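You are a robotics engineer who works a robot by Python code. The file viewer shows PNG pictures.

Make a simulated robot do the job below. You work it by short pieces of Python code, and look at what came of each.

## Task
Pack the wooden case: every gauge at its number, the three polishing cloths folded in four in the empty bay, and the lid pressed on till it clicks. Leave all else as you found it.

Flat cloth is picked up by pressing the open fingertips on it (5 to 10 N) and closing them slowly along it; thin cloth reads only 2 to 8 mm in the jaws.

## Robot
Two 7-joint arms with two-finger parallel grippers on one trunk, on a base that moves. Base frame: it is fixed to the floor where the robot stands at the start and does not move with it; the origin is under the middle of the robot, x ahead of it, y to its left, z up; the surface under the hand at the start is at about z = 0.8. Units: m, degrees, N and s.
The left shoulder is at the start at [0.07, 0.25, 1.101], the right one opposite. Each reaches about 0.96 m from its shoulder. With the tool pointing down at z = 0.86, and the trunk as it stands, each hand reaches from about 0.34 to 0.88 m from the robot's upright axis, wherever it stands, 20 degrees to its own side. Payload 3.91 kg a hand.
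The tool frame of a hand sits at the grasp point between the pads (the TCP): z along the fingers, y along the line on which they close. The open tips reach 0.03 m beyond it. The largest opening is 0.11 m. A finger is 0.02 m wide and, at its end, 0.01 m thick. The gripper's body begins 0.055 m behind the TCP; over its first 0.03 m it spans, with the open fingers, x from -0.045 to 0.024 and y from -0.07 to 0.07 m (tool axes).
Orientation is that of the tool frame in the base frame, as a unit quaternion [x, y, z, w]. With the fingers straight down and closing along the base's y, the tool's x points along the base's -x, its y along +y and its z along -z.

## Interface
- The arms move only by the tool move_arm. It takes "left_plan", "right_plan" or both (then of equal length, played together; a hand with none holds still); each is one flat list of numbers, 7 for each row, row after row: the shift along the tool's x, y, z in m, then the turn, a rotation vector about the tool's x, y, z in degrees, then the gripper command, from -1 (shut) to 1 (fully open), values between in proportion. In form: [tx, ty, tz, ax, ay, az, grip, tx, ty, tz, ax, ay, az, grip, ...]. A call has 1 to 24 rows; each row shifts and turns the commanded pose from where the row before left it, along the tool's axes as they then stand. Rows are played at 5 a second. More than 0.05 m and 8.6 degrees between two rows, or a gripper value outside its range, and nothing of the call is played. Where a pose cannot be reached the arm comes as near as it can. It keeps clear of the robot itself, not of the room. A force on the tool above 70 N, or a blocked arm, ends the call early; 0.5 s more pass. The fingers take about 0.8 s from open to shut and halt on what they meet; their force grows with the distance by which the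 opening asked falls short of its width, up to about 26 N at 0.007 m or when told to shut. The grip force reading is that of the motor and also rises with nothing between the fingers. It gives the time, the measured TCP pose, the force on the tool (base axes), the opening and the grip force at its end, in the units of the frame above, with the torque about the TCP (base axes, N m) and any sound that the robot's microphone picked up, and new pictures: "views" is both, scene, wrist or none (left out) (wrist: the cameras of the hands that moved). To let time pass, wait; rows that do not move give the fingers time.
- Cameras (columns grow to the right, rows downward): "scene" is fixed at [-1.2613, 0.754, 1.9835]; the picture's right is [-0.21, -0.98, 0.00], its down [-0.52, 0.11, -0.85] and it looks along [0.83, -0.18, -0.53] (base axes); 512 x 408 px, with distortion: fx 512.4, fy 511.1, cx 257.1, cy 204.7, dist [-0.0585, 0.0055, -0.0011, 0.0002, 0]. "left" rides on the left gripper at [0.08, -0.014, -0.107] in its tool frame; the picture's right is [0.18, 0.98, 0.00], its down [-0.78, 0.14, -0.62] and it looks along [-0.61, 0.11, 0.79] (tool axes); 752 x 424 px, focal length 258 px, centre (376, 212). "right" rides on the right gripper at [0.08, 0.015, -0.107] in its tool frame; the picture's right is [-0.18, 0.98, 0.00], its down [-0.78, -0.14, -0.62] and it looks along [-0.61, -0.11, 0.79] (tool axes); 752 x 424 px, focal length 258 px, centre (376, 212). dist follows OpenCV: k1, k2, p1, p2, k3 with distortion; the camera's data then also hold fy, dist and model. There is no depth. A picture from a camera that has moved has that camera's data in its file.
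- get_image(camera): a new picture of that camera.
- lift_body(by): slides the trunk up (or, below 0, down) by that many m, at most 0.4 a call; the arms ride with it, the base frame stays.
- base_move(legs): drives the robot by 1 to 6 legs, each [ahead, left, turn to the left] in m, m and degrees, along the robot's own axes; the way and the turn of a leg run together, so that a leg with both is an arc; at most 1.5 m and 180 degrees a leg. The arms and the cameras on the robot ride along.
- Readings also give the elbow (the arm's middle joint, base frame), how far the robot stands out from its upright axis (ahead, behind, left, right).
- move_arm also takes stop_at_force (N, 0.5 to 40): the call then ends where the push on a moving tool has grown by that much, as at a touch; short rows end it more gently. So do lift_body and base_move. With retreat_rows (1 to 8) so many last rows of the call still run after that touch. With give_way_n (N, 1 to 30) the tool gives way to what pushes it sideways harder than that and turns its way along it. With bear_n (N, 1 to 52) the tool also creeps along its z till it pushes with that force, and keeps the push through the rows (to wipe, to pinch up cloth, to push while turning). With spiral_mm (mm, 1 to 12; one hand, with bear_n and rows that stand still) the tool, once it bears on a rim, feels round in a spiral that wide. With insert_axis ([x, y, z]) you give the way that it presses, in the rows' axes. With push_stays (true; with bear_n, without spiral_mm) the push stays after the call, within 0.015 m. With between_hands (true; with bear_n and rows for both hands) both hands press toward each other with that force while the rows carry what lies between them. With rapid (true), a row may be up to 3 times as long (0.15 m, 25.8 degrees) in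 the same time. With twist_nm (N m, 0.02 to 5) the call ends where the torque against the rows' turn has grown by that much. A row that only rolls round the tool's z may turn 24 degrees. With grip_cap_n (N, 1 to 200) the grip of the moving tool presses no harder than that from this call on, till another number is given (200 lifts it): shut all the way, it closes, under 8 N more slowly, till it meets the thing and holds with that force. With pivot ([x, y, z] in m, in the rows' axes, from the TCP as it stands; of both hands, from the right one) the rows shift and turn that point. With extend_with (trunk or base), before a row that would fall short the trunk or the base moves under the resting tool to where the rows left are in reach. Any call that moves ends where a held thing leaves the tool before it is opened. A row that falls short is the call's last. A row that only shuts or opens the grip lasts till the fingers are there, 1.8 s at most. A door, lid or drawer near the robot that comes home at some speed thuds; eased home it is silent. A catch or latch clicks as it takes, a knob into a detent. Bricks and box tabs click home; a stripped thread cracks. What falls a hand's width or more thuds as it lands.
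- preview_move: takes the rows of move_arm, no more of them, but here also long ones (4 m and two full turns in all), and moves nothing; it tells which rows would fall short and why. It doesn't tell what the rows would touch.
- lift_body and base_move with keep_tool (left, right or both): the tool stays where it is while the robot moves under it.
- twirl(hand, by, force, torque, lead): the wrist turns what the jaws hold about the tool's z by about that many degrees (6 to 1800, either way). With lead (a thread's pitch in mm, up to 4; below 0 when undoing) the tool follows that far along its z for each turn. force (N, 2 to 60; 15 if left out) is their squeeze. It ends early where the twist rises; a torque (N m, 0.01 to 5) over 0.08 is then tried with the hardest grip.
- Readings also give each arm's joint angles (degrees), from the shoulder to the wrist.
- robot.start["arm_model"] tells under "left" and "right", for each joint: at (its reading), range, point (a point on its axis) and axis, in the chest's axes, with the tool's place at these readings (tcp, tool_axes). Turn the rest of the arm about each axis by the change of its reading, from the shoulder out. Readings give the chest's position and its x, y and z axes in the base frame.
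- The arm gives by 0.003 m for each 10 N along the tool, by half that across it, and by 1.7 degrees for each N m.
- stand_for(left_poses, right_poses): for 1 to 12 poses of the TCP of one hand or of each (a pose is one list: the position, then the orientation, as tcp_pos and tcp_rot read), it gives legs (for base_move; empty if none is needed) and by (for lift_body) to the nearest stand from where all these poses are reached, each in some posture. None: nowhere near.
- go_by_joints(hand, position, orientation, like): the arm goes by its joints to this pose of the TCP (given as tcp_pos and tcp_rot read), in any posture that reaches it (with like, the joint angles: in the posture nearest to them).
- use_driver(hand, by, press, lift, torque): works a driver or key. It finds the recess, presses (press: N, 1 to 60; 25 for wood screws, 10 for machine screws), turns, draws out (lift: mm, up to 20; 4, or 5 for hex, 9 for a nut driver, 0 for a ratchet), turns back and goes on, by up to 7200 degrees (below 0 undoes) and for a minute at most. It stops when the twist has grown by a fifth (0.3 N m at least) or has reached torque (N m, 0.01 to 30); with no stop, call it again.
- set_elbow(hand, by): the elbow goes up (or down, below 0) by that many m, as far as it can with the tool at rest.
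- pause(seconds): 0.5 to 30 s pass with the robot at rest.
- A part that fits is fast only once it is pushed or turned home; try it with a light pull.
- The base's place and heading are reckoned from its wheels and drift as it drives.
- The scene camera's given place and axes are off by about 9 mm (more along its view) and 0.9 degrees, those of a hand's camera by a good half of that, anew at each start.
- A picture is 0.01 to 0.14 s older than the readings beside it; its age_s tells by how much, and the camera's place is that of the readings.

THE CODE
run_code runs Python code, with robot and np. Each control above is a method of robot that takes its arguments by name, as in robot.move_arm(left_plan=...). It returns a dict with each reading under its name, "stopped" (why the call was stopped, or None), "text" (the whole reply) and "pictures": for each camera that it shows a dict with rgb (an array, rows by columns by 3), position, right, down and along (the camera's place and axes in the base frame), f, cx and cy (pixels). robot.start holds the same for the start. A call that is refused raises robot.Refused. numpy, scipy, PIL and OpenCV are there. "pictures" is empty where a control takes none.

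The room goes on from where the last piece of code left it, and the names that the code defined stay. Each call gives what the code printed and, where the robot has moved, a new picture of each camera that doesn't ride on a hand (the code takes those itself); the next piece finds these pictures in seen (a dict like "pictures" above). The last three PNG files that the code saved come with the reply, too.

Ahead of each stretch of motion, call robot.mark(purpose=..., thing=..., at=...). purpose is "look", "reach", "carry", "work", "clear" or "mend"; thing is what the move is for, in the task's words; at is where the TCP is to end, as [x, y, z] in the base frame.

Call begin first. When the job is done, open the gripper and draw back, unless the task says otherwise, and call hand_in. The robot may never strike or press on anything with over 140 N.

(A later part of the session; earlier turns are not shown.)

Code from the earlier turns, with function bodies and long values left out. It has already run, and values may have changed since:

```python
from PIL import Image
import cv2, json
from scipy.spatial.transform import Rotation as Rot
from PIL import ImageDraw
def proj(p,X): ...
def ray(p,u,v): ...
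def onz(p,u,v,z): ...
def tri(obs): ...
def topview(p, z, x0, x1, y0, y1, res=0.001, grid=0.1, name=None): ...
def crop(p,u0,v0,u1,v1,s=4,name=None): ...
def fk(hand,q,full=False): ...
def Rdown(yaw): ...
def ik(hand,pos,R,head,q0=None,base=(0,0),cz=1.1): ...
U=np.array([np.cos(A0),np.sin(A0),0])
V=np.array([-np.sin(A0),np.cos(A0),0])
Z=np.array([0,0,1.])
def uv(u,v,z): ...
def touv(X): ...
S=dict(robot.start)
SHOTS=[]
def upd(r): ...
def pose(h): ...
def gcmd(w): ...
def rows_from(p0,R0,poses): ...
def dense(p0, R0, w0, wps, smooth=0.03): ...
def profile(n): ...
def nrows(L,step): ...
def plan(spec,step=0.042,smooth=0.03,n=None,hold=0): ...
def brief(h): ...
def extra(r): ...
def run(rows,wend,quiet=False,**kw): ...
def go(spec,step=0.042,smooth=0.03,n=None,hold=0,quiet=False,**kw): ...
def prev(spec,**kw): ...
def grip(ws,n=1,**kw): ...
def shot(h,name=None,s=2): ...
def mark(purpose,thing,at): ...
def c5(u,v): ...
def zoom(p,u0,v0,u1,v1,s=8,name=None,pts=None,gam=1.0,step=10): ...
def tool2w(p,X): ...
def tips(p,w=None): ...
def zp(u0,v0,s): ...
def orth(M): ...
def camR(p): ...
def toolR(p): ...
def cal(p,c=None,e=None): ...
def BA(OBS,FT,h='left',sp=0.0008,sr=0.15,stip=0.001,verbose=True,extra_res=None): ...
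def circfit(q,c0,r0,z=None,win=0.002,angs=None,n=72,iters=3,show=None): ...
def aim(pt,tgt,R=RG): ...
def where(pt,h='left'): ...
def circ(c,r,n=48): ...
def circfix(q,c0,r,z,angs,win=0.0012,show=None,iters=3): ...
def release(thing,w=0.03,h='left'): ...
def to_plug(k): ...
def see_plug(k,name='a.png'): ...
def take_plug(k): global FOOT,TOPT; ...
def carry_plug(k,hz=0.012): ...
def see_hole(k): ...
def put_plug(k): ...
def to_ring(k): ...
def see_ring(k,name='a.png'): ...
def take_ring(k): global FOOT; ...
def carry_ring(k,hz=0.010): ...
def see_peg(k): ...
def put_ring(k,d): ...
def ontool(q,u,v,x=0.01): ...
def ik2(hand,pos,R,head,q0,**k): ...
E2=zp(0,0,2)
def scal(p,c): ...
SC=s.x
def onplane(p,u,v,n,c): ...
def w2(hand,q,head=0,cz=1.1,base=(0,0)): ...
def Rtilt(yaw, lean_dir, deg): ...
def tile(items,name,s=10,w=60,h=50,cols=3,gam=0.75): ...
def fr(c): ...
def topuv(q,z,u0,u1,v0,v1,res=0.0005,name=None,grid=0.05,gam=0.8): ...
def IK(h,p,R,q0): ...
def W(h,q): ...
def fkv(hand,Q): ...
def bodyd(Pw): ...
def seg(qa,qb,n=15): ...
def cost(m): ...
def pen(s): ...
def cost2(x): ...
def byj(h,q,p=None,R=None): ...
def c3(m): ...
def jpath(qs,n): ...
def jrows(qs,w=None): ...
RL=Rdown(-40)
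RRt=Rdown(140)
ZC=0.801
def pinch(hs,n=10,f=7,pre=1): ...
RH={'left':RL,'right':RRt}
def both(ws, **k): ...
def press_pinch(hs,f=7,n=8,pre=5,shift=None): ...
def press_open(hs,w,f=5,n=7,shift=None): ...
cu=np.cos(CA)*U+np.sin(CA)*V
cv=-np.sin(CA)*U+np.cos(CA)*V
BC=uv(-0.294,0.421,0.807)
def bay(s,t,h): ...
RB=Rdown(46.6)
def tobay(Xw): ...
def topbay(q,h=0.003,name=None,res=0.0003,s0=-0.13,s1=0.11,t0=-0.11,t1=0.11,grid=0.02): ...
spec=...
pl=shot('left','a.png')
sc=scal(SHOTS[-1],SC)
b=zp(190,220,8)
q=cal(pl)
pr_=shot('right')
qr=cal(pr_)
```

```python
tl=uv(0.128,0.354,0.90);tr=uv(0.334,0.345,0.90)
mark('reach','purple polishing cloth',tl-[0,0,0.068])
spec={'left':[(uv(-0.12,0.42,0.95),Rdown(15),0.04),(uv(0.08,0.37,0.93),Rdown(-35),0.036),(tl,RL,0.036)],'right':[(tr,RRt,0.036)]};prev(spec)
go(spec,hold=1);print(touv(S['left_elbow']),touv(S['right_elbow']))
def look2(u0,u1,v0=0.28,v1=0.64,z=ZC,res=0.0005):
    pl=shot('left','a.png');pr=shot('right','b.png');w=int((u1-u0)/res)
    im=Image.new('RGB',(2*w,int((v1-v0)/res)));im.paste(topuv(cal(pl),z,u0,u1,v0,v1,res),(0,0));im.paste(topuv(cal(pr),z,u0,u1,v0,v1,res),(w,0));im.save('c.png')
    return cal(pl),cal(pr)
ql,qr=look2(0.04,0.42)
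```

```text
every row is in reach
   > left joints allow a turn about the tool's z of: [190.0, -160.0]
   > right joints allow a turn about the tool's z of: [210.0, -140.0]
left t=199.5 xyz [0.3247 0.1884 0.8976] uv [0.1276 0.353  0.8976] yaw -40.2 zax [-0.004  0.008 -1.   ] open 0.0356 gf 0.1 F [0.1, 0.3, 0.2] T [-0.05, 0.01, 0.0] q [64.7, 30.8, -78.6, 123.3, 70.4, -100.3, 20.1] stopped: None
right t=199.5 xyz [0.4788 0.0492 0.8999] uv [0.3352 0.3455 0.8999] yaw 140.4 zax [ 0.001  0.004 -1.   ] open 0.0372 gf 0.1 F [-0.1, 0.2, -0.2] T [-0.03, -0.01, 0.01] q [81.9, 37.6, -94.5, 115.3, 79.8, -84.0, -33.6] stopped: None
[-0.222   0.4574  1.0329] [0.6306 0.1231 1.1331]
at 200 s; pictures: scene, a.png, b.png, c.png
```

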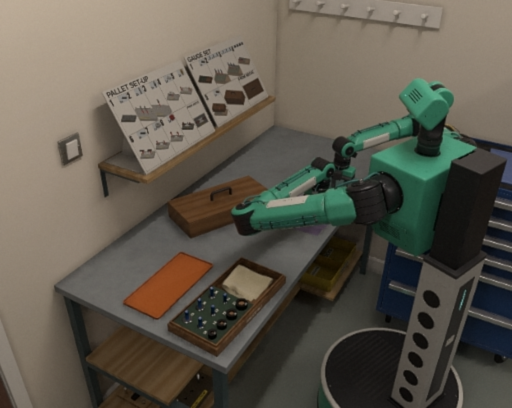

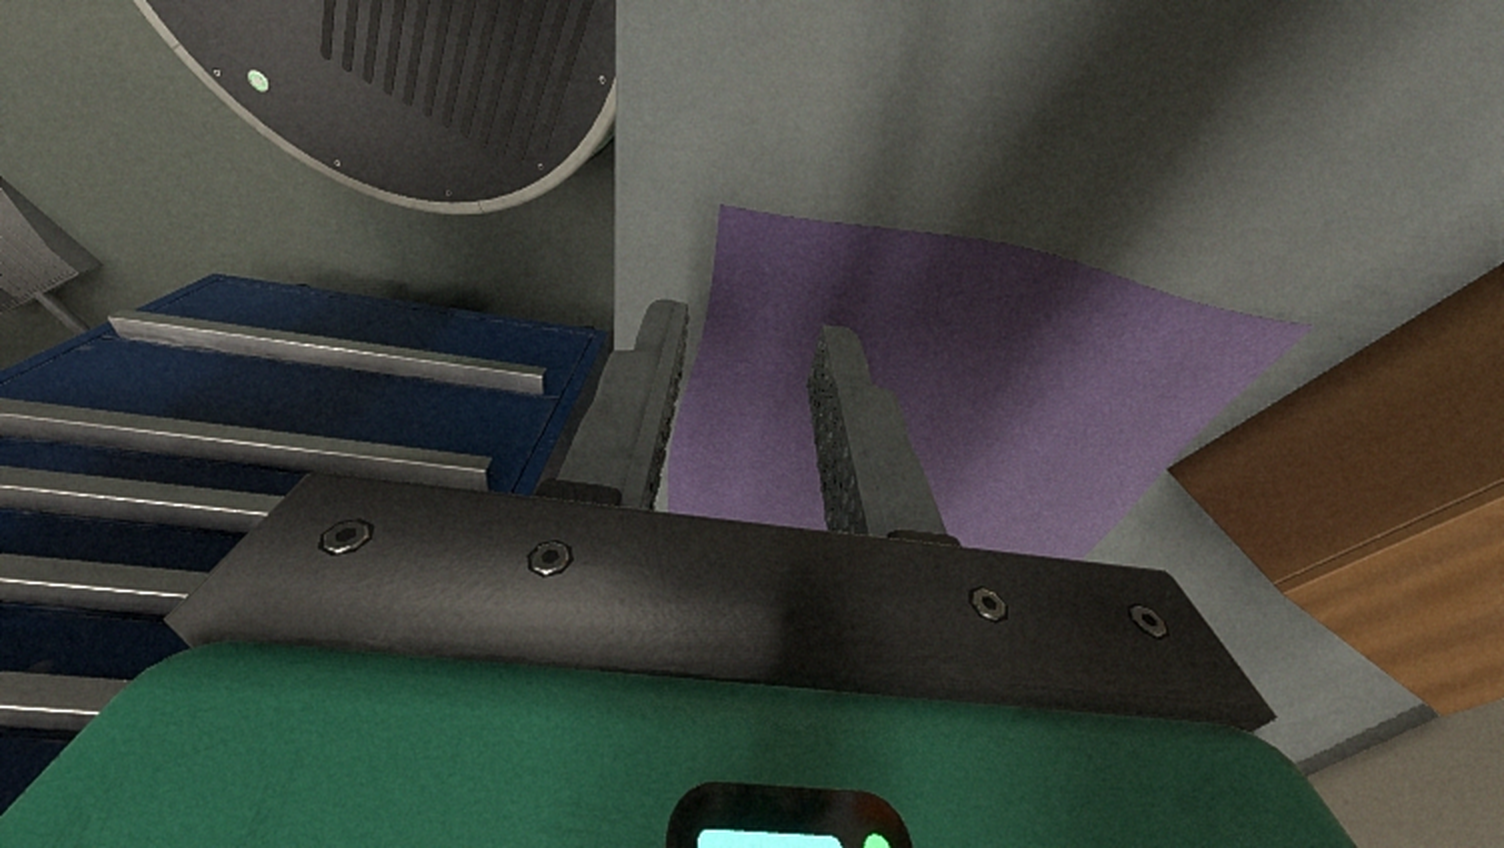

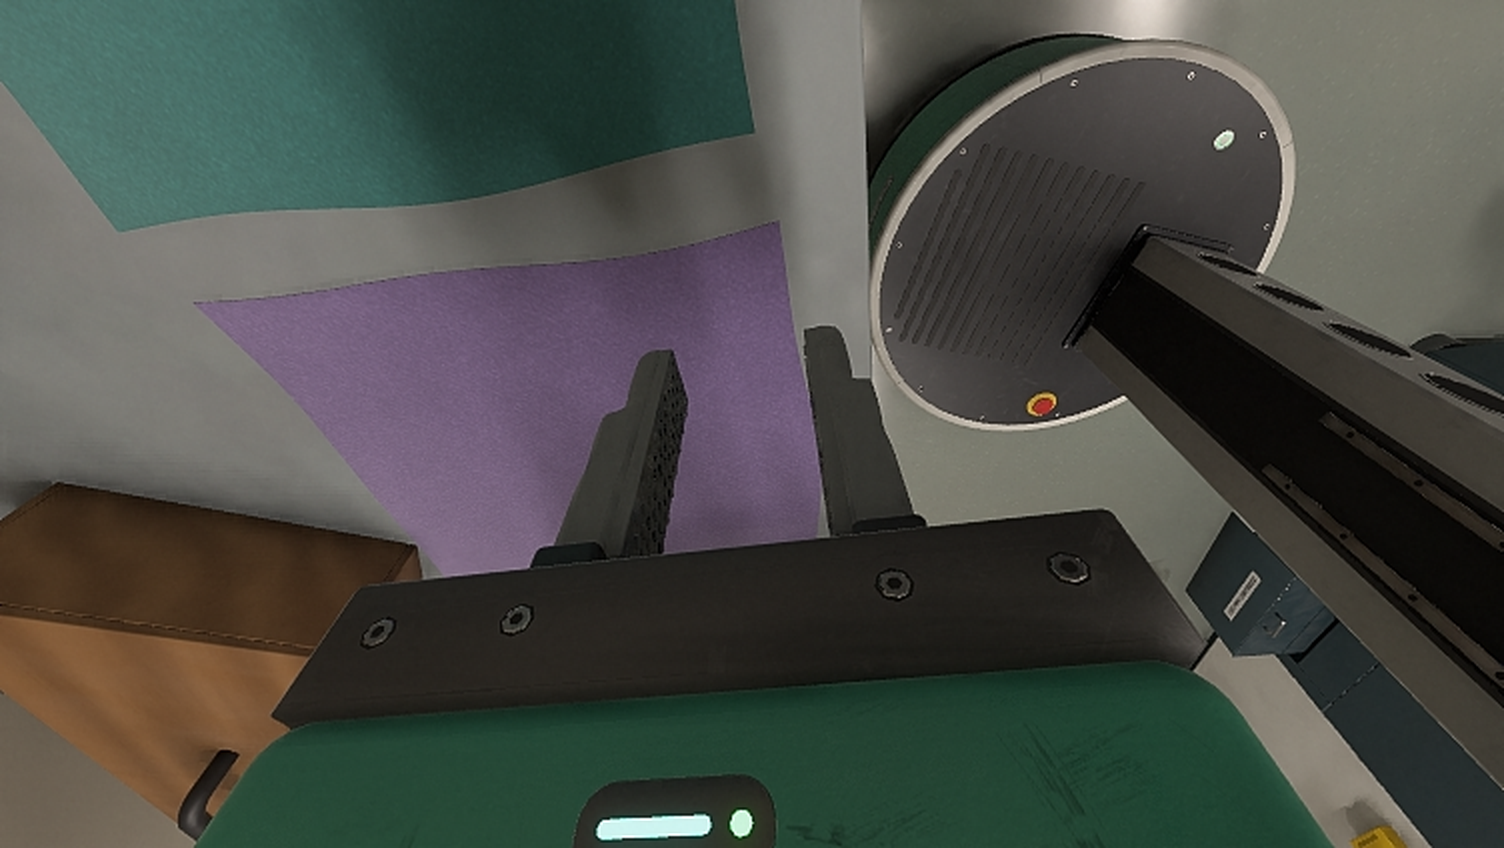

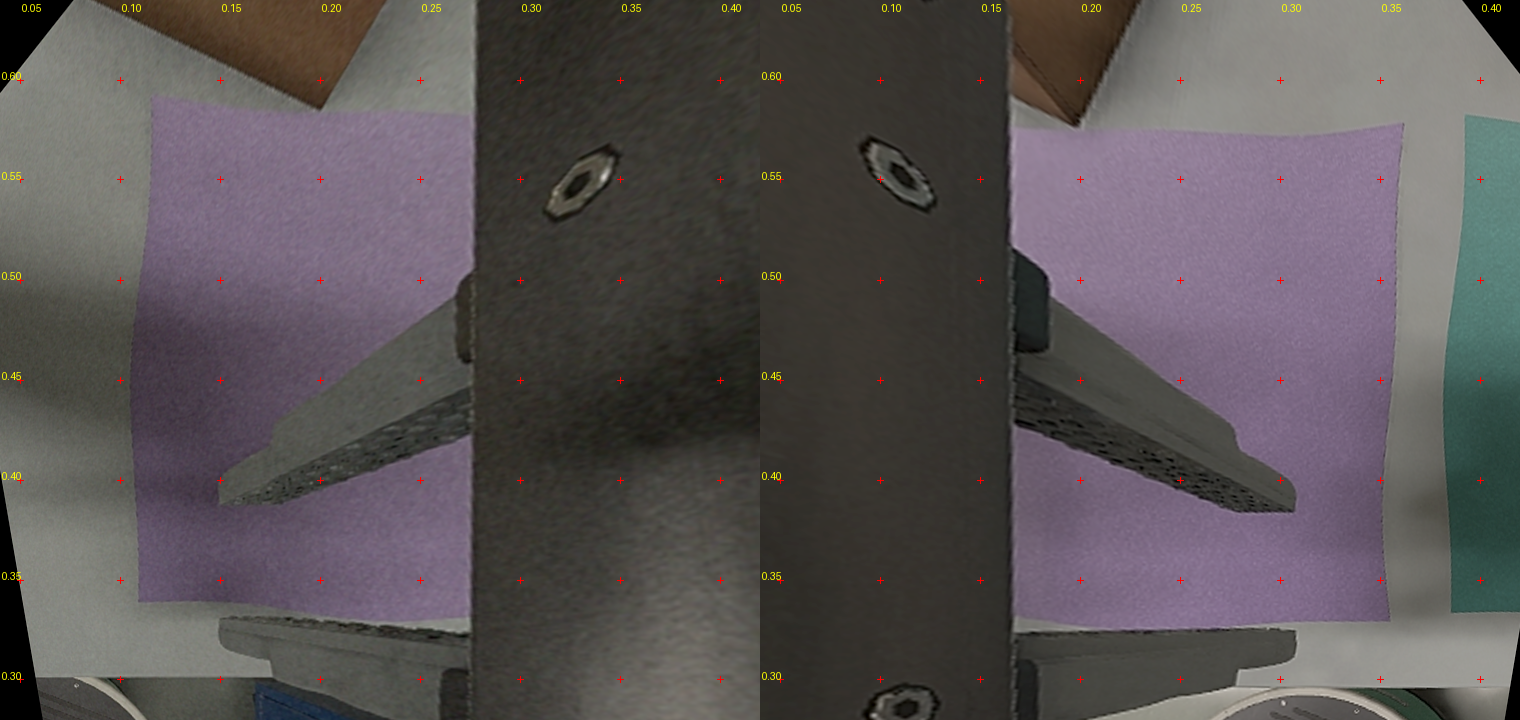

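```python
go({'left':[(uv(0.130,0.354,0.838),RL,0.036)],'right':[(uv(0.334,0.345,0.837),RRt,0.036)]},step=0.03)
mark('work','purple polishing cloth',uv(0.130,0.37,0.832))
press_pinch(['left','right'],f=7,n=8,shift={'left':0.016*V,'right':0.016*V})
ql,qr=look2(0.04,0.42)
```

```text
> left joints allow a turn about the tool's z of: [200.0, -170.0]
   > right joints allow a turn about the tool's z of: [210.0, -140.0]
left t=200.8 xyz [0.3273 0.1876 0.8383] uv [0.1301 0.3541 0.8383] yaw -40.2 zax [ 0.001 -0.003 -1.   ] open 0.0356 gf 0.1 F [0.1, 0.1, 0.2] T [-0.03, 0.02, 0.0] q [60.0, 31.2, -82.4, 119.9, 63.5, -95.0, 17.2] stopped: None
right t=200.8 xyz [0.4767 0.05   0.836 ] uv [0.333  0.3447 0.836 ] yaw 139.9 zax [-0.002 -0.006 -1.   ] open 0.0372 gf 0.1 F [-0.2, 0.1, -0.1] T [-0.02, -0.02, 0.01] q [77.3, 36.1, -98.6, 112.1, 74.2, -79.4, -33.3] stopped: None
   > left_mean force: [-1.82, -1.76, 7.13]
   > right_mean force: [-1.92, -2.06, 7.31]
   > left joints allow a turn about the tool's z of: [190.0, -170.0]
   > right joints allow a turn about the tool's z of: [230.0, -140.0]
left t=203.9 xyz [0.3366 0.1983 0.8314] uv [0.1304 0.3683 0.8314] yaw -40.1 zax [ 0.004 -0.001 -1.   ] open 0.0022 gf 9.0 F [-1.7, -1.7, 6.8] T [-0.05, 0.04, 0.01] q [59.8, 31.7, -82.3, 117.7, 63.1, -93.8, 14.9] stopped: None
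right t=203.9 xyz [0.4859 0.0613 0.8304] uv [0.3328 0.3593 0.8304] yaw 139.9 zax [-0.002  0.001 -1.   ] open 0.0024 gf 3.6 F [-2.0, -2.1, 7.1] T [-0.04, 0.0, 0.0] q [76.7, 34.7, -98.2, 108.9, 74.3, -78.8, -35.0] stopped: None
at 204 s; pictures: scene, a.png, b.png, c.png
```

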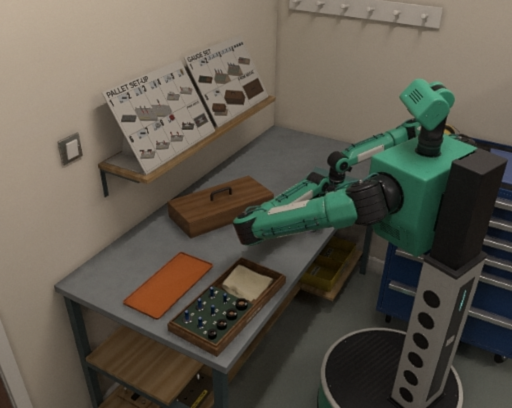

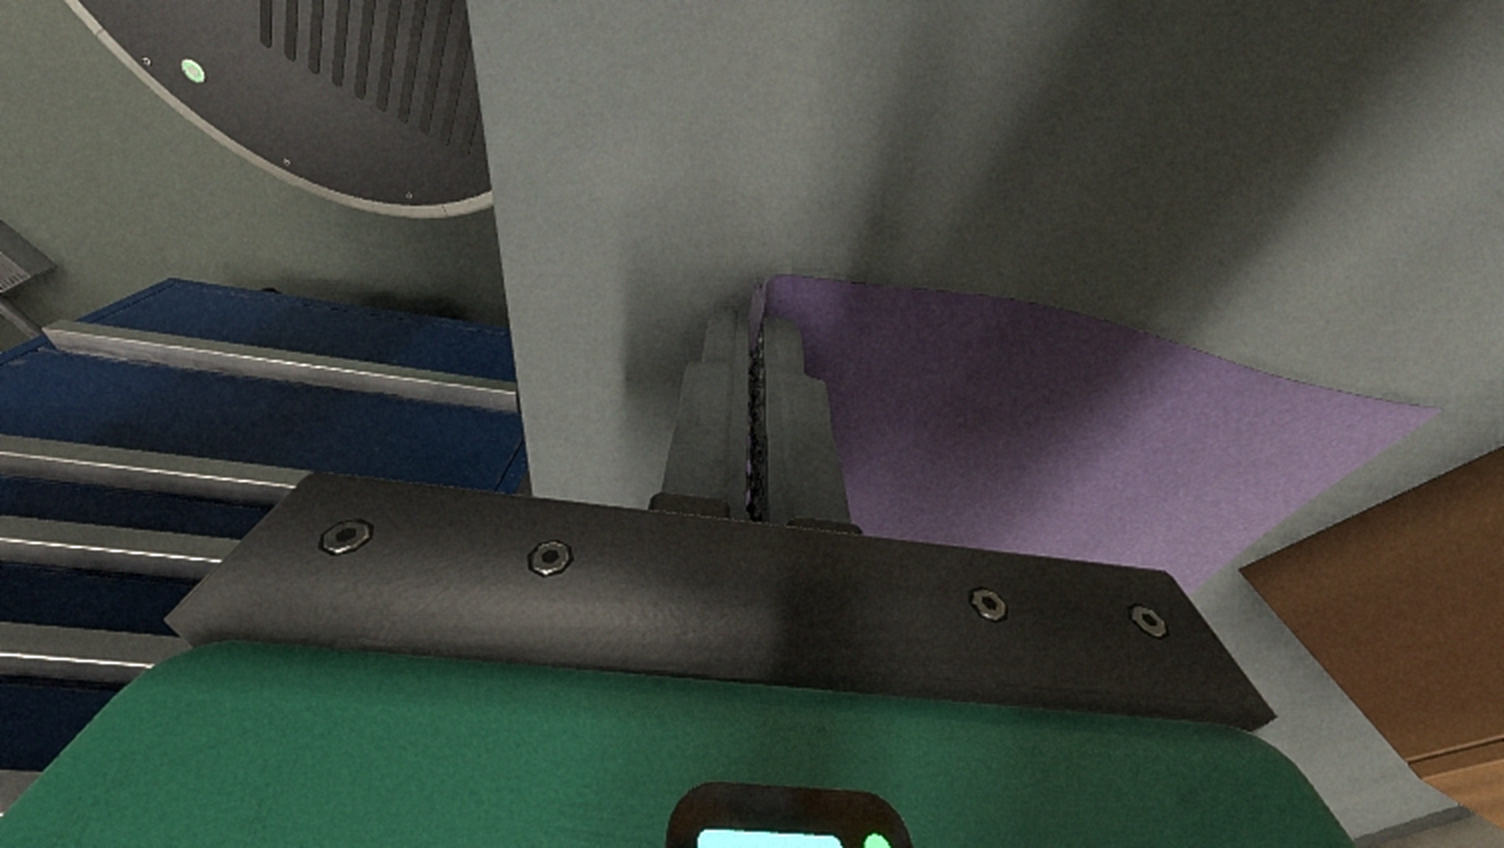

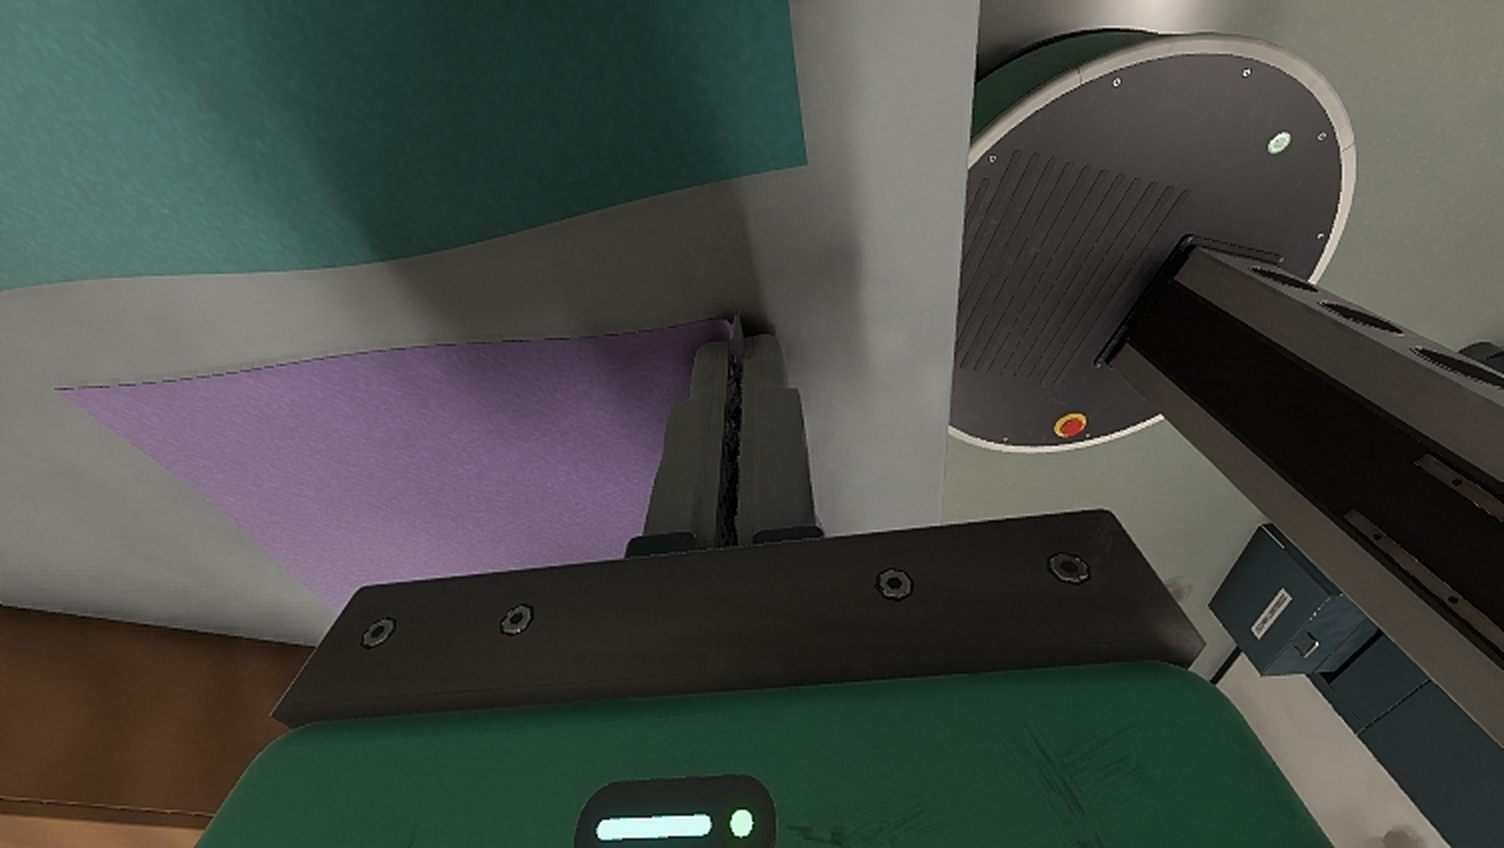

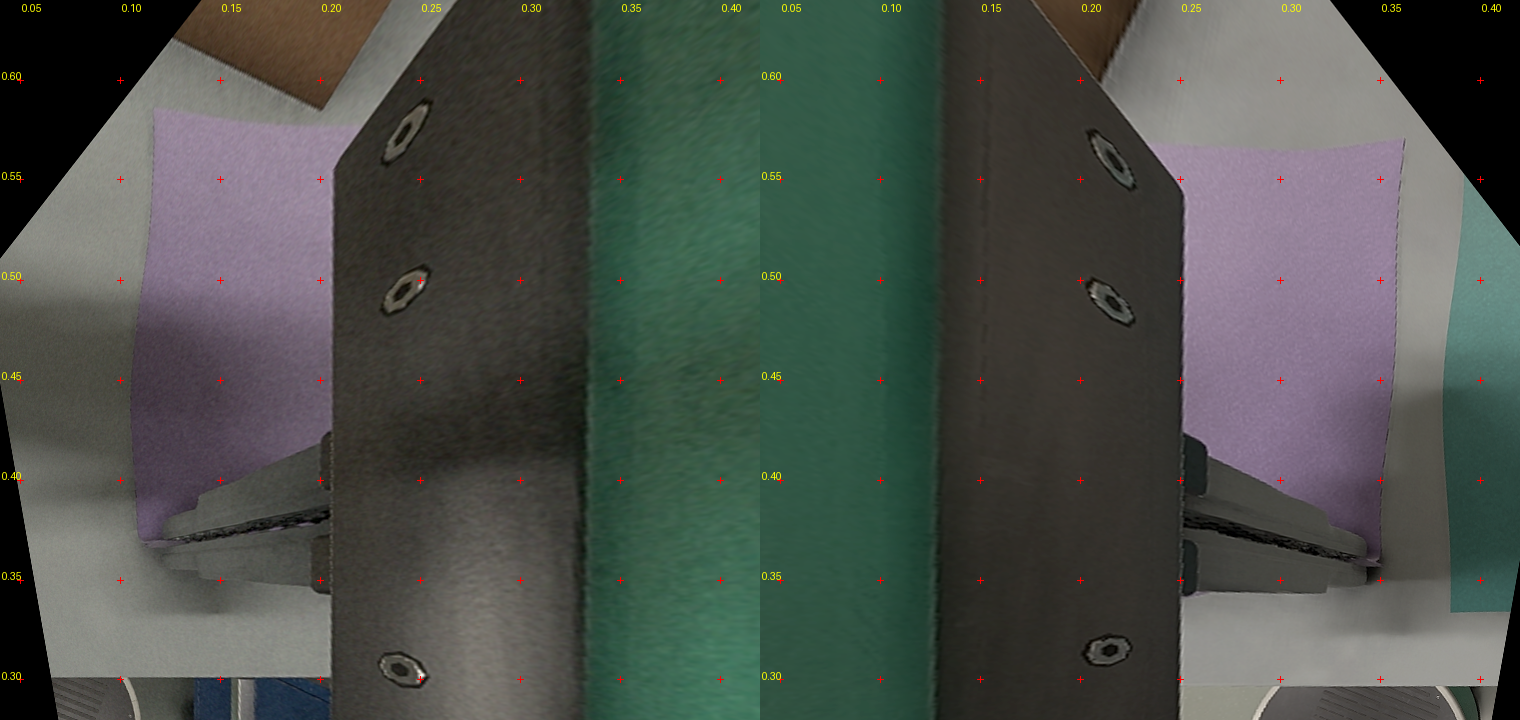

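```python
def arc(ends,lean=12,hp=0.078,he=0.024,sgn=1):
    spec={}
    for h in ends:
        p0=pose(h)[0]-0.03*Z;d=ends[h]-p0;d[2]=0;L_=[]
        for f,hh,ln in[(0.03,0.022,0),(0.18,0.056,0.1),(0.36,hp*0.97,0.3),(0.55,hp,0.5),(0.76,0.062,0.8),(0.92,0.038,1),(1,he,1)]:
            R=Rot.from_rotvec(-U*np.radians(sgn*lean*ln)).as_matrix()@RH[h]
            L_.append((p0+f*d+hh*Z-0.03*R[:,2],R))
        spec[h]=L_
    return spec
ends={'left':uv(0.138,0.553,0),'right':uv(0.341,0.536,0)}
mark('work','purple polishing cloth',uv(0.138,0.559,0.855))
spec=arc(ends);prev(spec,step=0.018,smooth=0.012)
go(spec,step=0.018,smooth=0.012,hold=1)
ql,qr=look2(0.04,0.42)
```

```text
every row is in reach
   > left joints allow a turn about the tool's z of: [150.0, -190.0]
   > right joints allow a turn about the tool's z of: [230.0, -100.0]
left t=207.8 xyz [0.465  0.3418 0.8513] uv [0.1365 0.5607 0.8513] yaw -39.8 zax [-0.136 -0.165 -0.977] open 0.0022 gf 8.9 F [0.8, -0.1, 0.0] T [-0.11, 0.0, 0.01] q [66.4, 29.3, -74.1, 82.5, 80.7, -94.4, -17.5] stopped: None
right t=207.8 xyz [0.6108 0.1975 0.8508] uv [0.3409 0.5439 0.8508] yaw 139.9 zax [-0.134 -0.163 -0.978] open 0.0024 gf 3.3 F [-0.7, 0.4, -0.3] T [0.06, 0.03, 0.0] q [79.6, 10.3, -93.8, 58.9, 89.4, -90.6, -62.5] stopped: None
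at 208 s; pictures: scene, a.png, b.png, c.png
```

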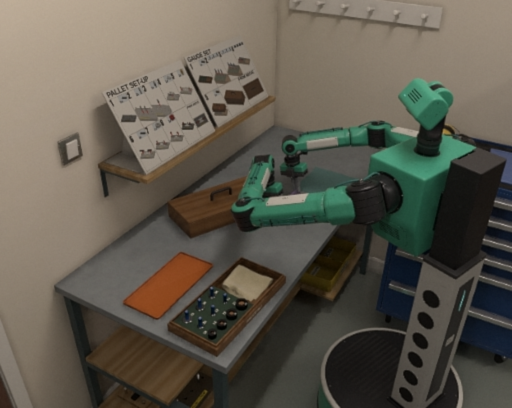

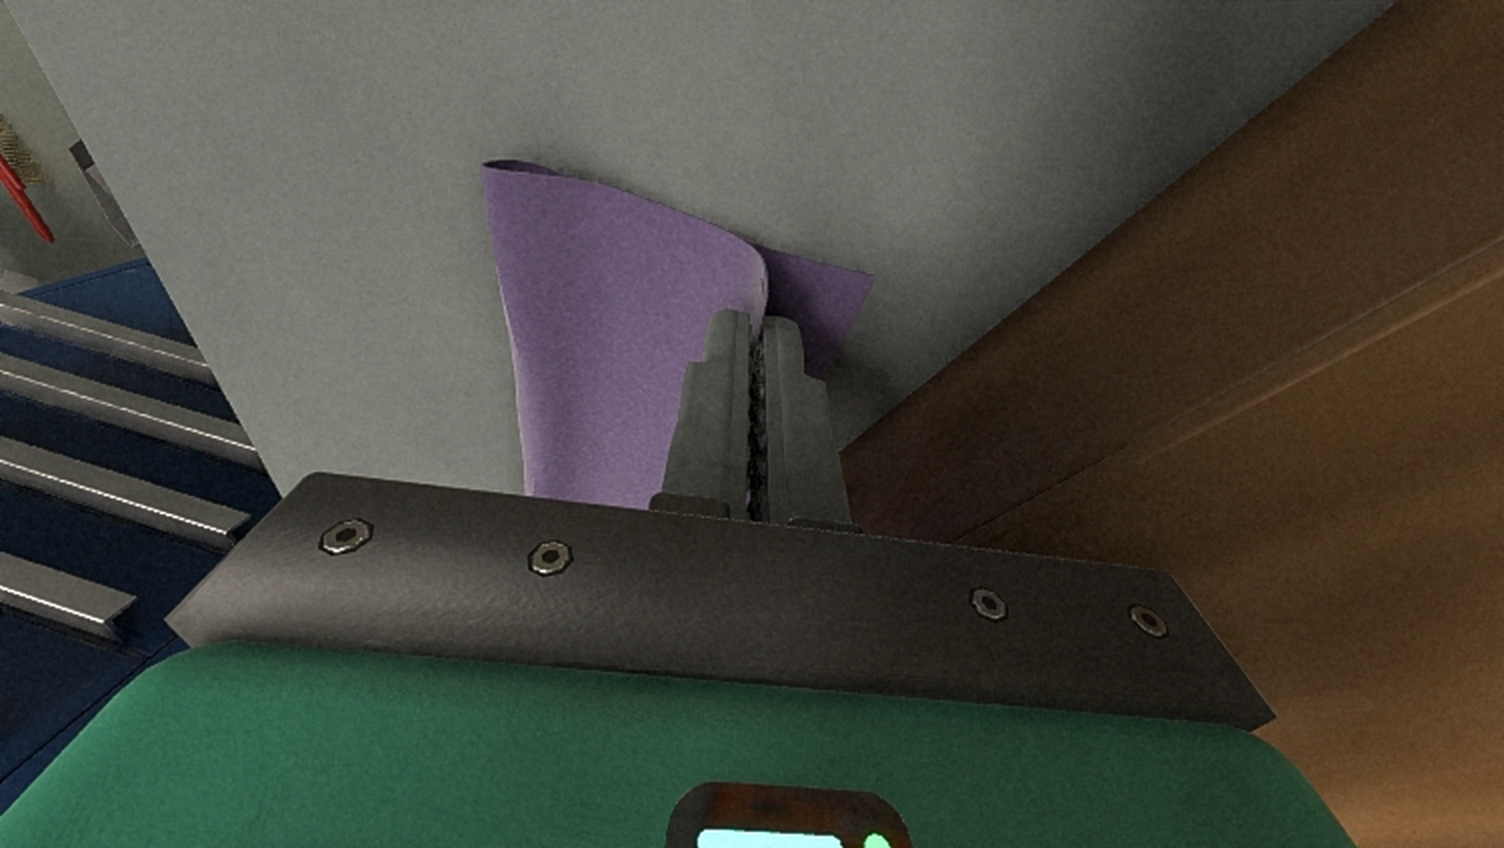

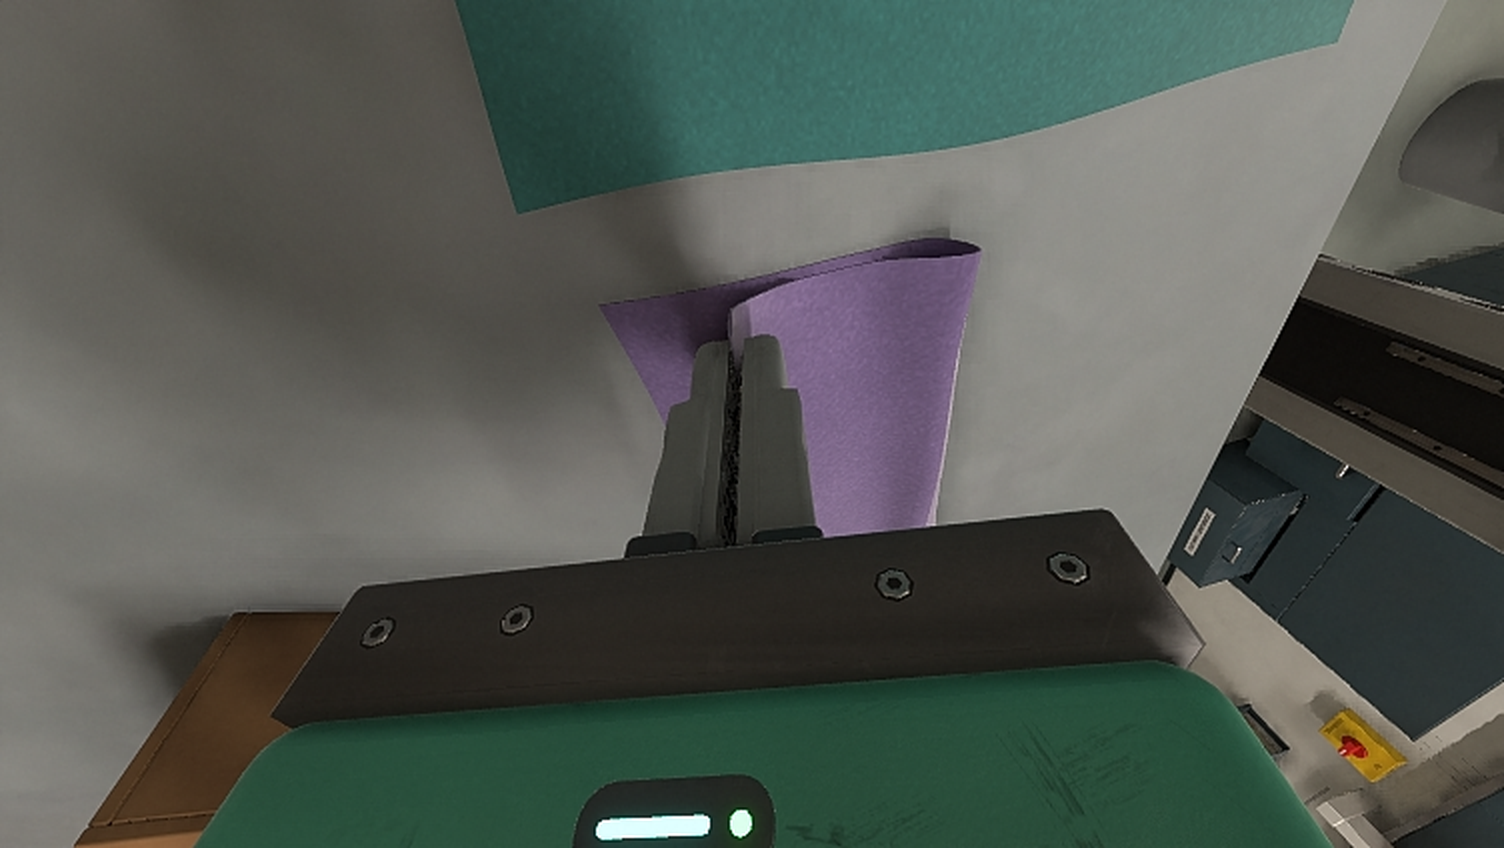

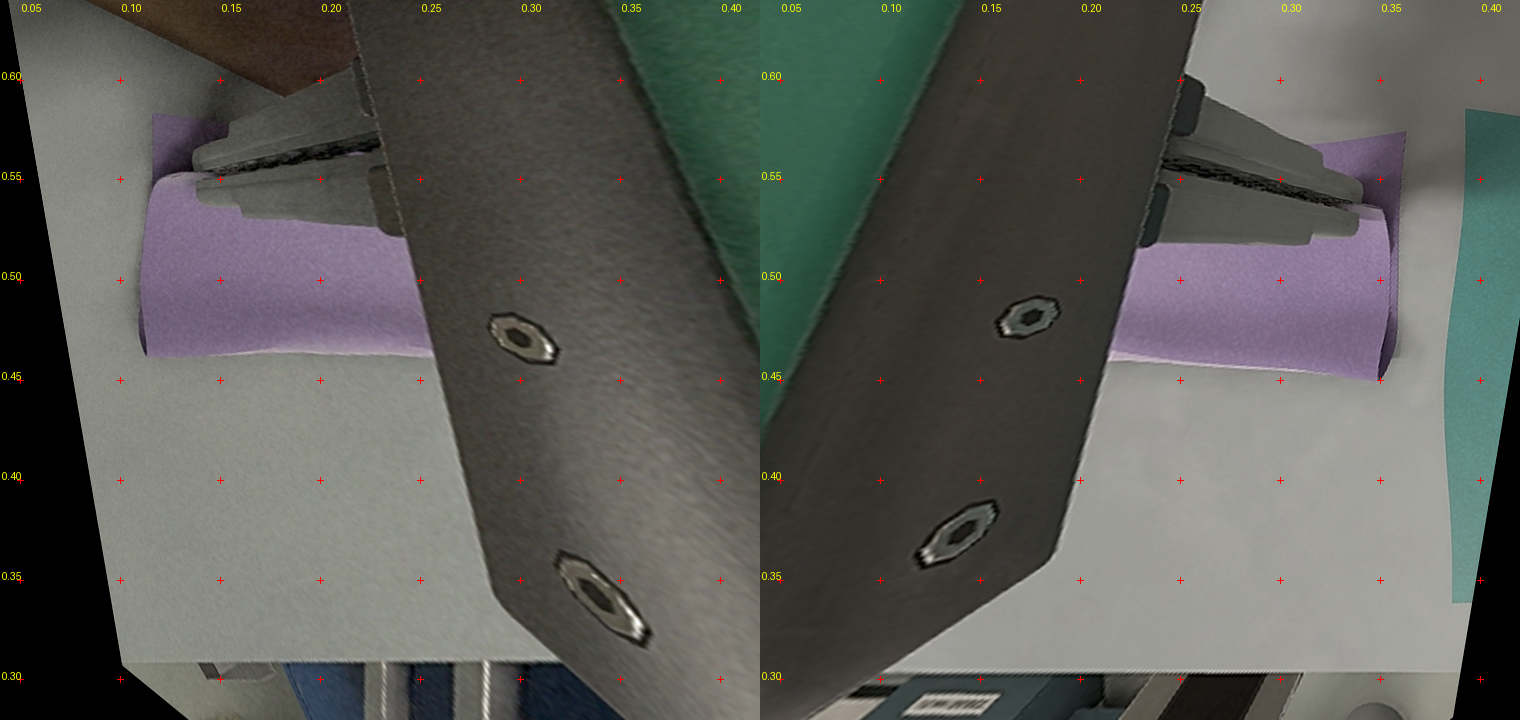

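```python
pL,RL_=pose('left');pR,RR_=pose('right')
mark('clear','purple polishing cloth',pL+[0,0,0.07])
go({'left':[(pL+uv(0,0.001,0.003),RL_,0.036)],'right':[(pR+uv(0,0.003,0.003),RR_,0.04)]},n=3,quiet=True)
go({'left':[(pL+uv(0,0,0.04),RL_),(pL+uv(0,-0.035,0.08),RL)],'right':[(pR+uv(0,0.002,0.04),RR_),(pR+uv(0,-0.035,0.08),RRt)]},step=0.03,hold=1)
ql,qr=look2(0.04,0.42)
```

```text
> left joints allow a turn about the tool's z of: [160.0, -180.0]
   > right joints allow a turn about the tool's z of: [220.0, -120.0]
left t=210.9 xyz [0.4426 0.3148 0.9312] uv [0.1367 0.5256 0.9312] yaw -40.0 zax [ 0.002  0.006 -1.   ] open 0.0362 gf 0.1 F [0.0, 0.3, 0.0] T [-0.05, 0.01, 0.0] q [71.4, 32.5, -73.4, 99.6, 75.0, -98.5, -4.7] stopped: None
right t=210.9 xyz [0.588  0.1699 0.9303] uv [0.3412 0.5081 0.9303] yaw 139.9 zax [ 0.002  0.006 -1.   ] open 0.0404 gf 0.1 F [-0.3, 0.3, 0.2] T [-0.04, -0.04, 0.01] q [85.5, 22.2, -91.5, 83.5, 85.9, -85.8, -50.1] stopped: None
at 211 s; pictures: scene, a.png, b.png, c.png
```

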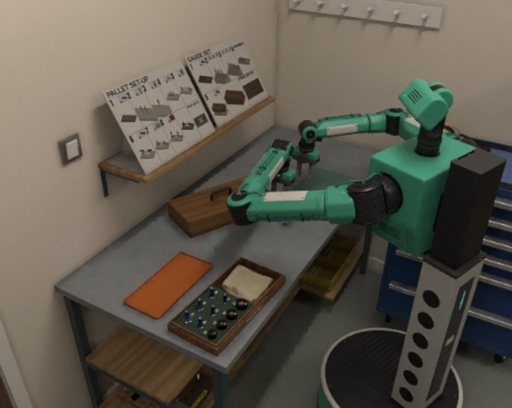

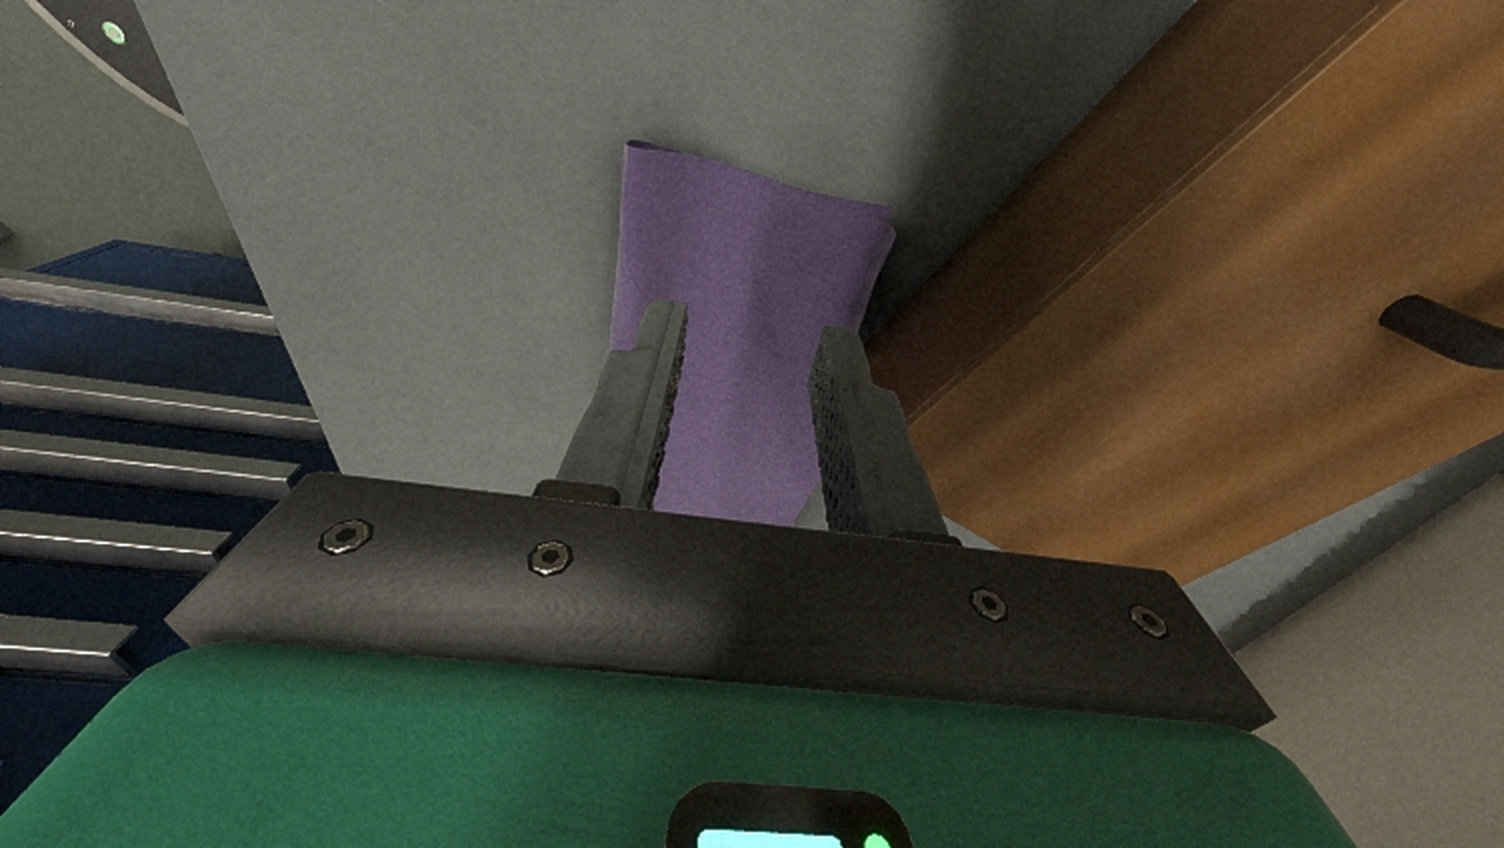

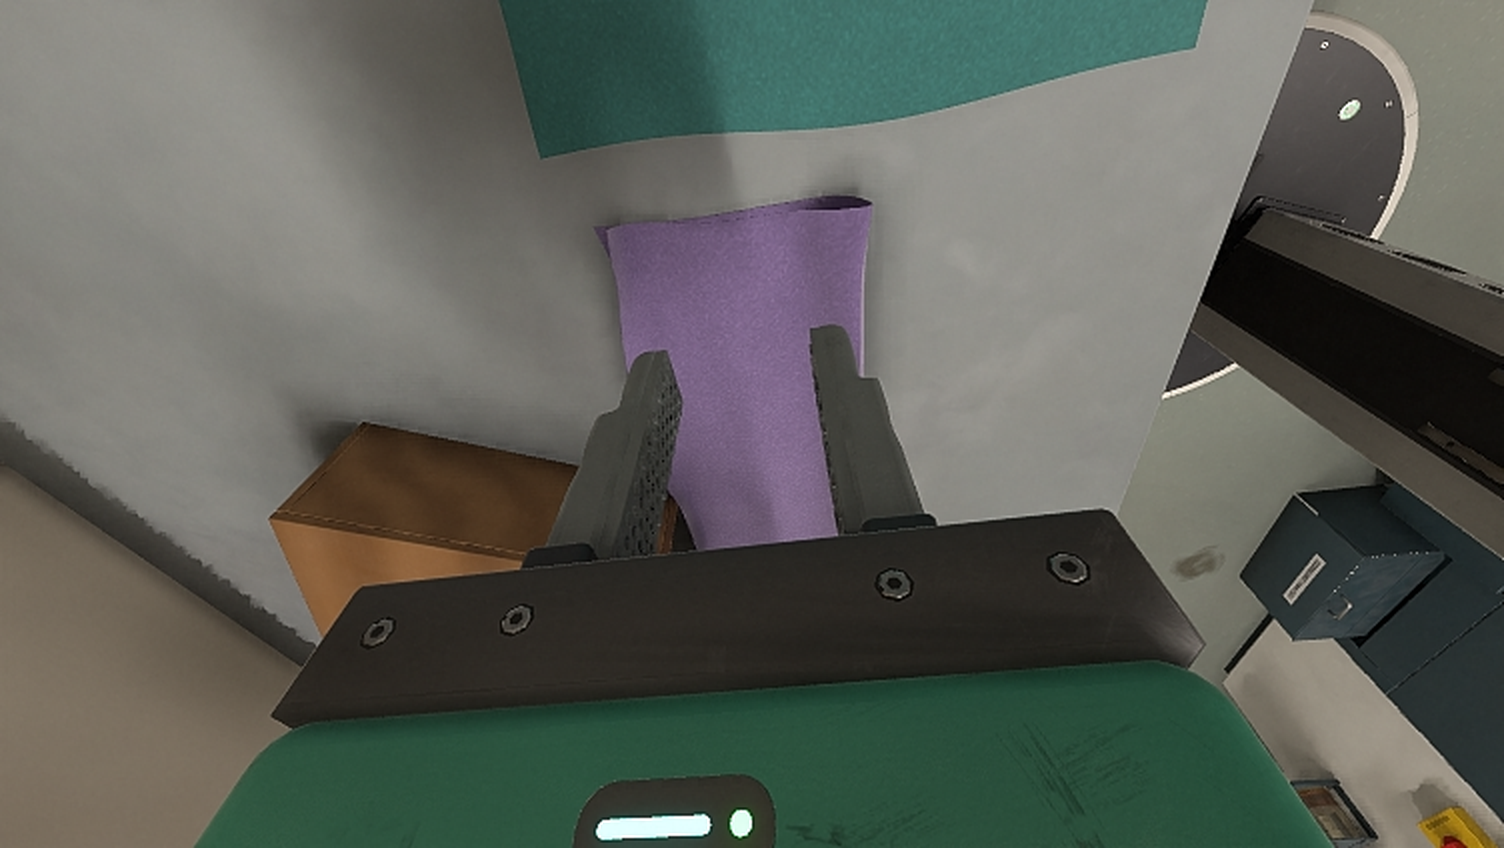

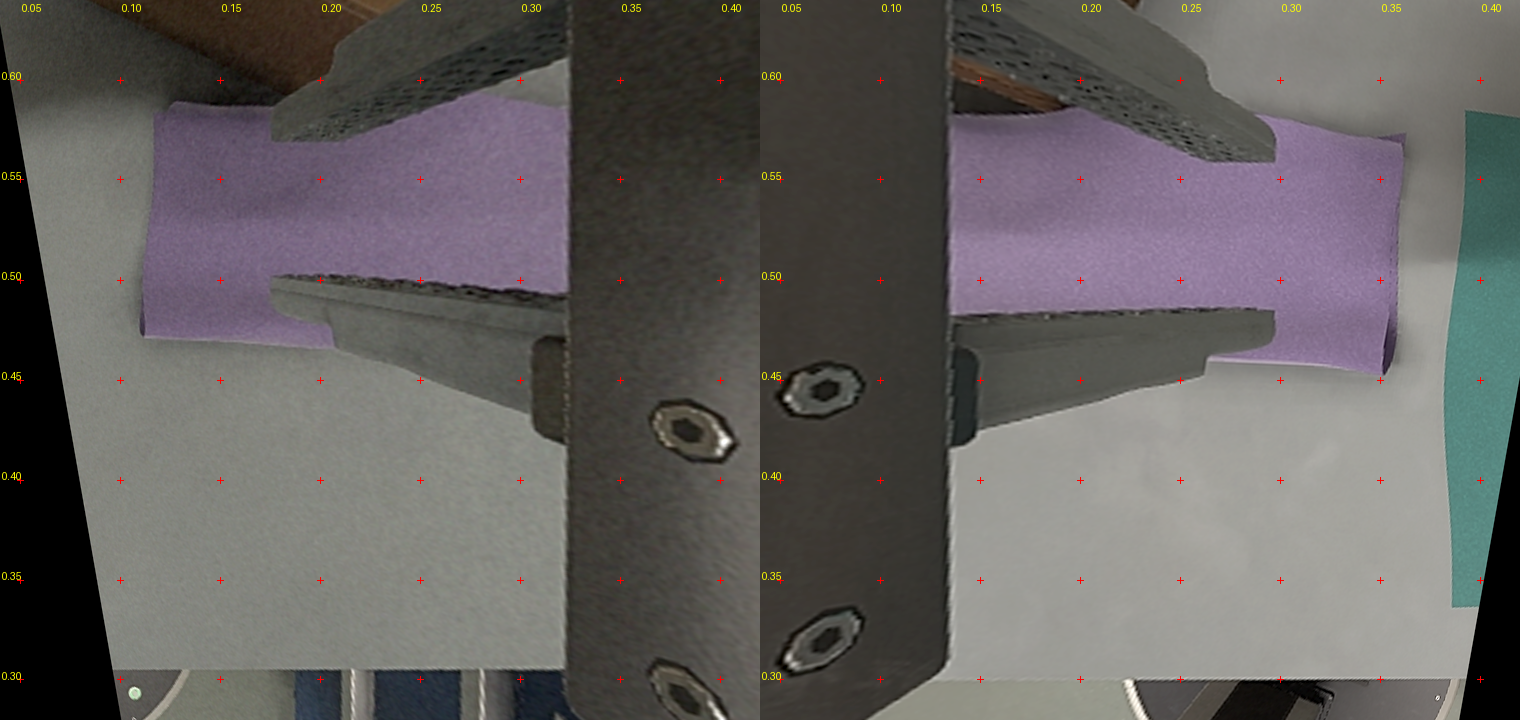

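```python
brief(S) if False else None
print(touv(pose('left')[0]), touv(pose('right')[0]))
look2(0.0,0.7)
```

```text
[0.1367 0.5256 0.9312] [0.3412 0.5081 0.9303]
at 211 s; pictures: a.png, b.png
```

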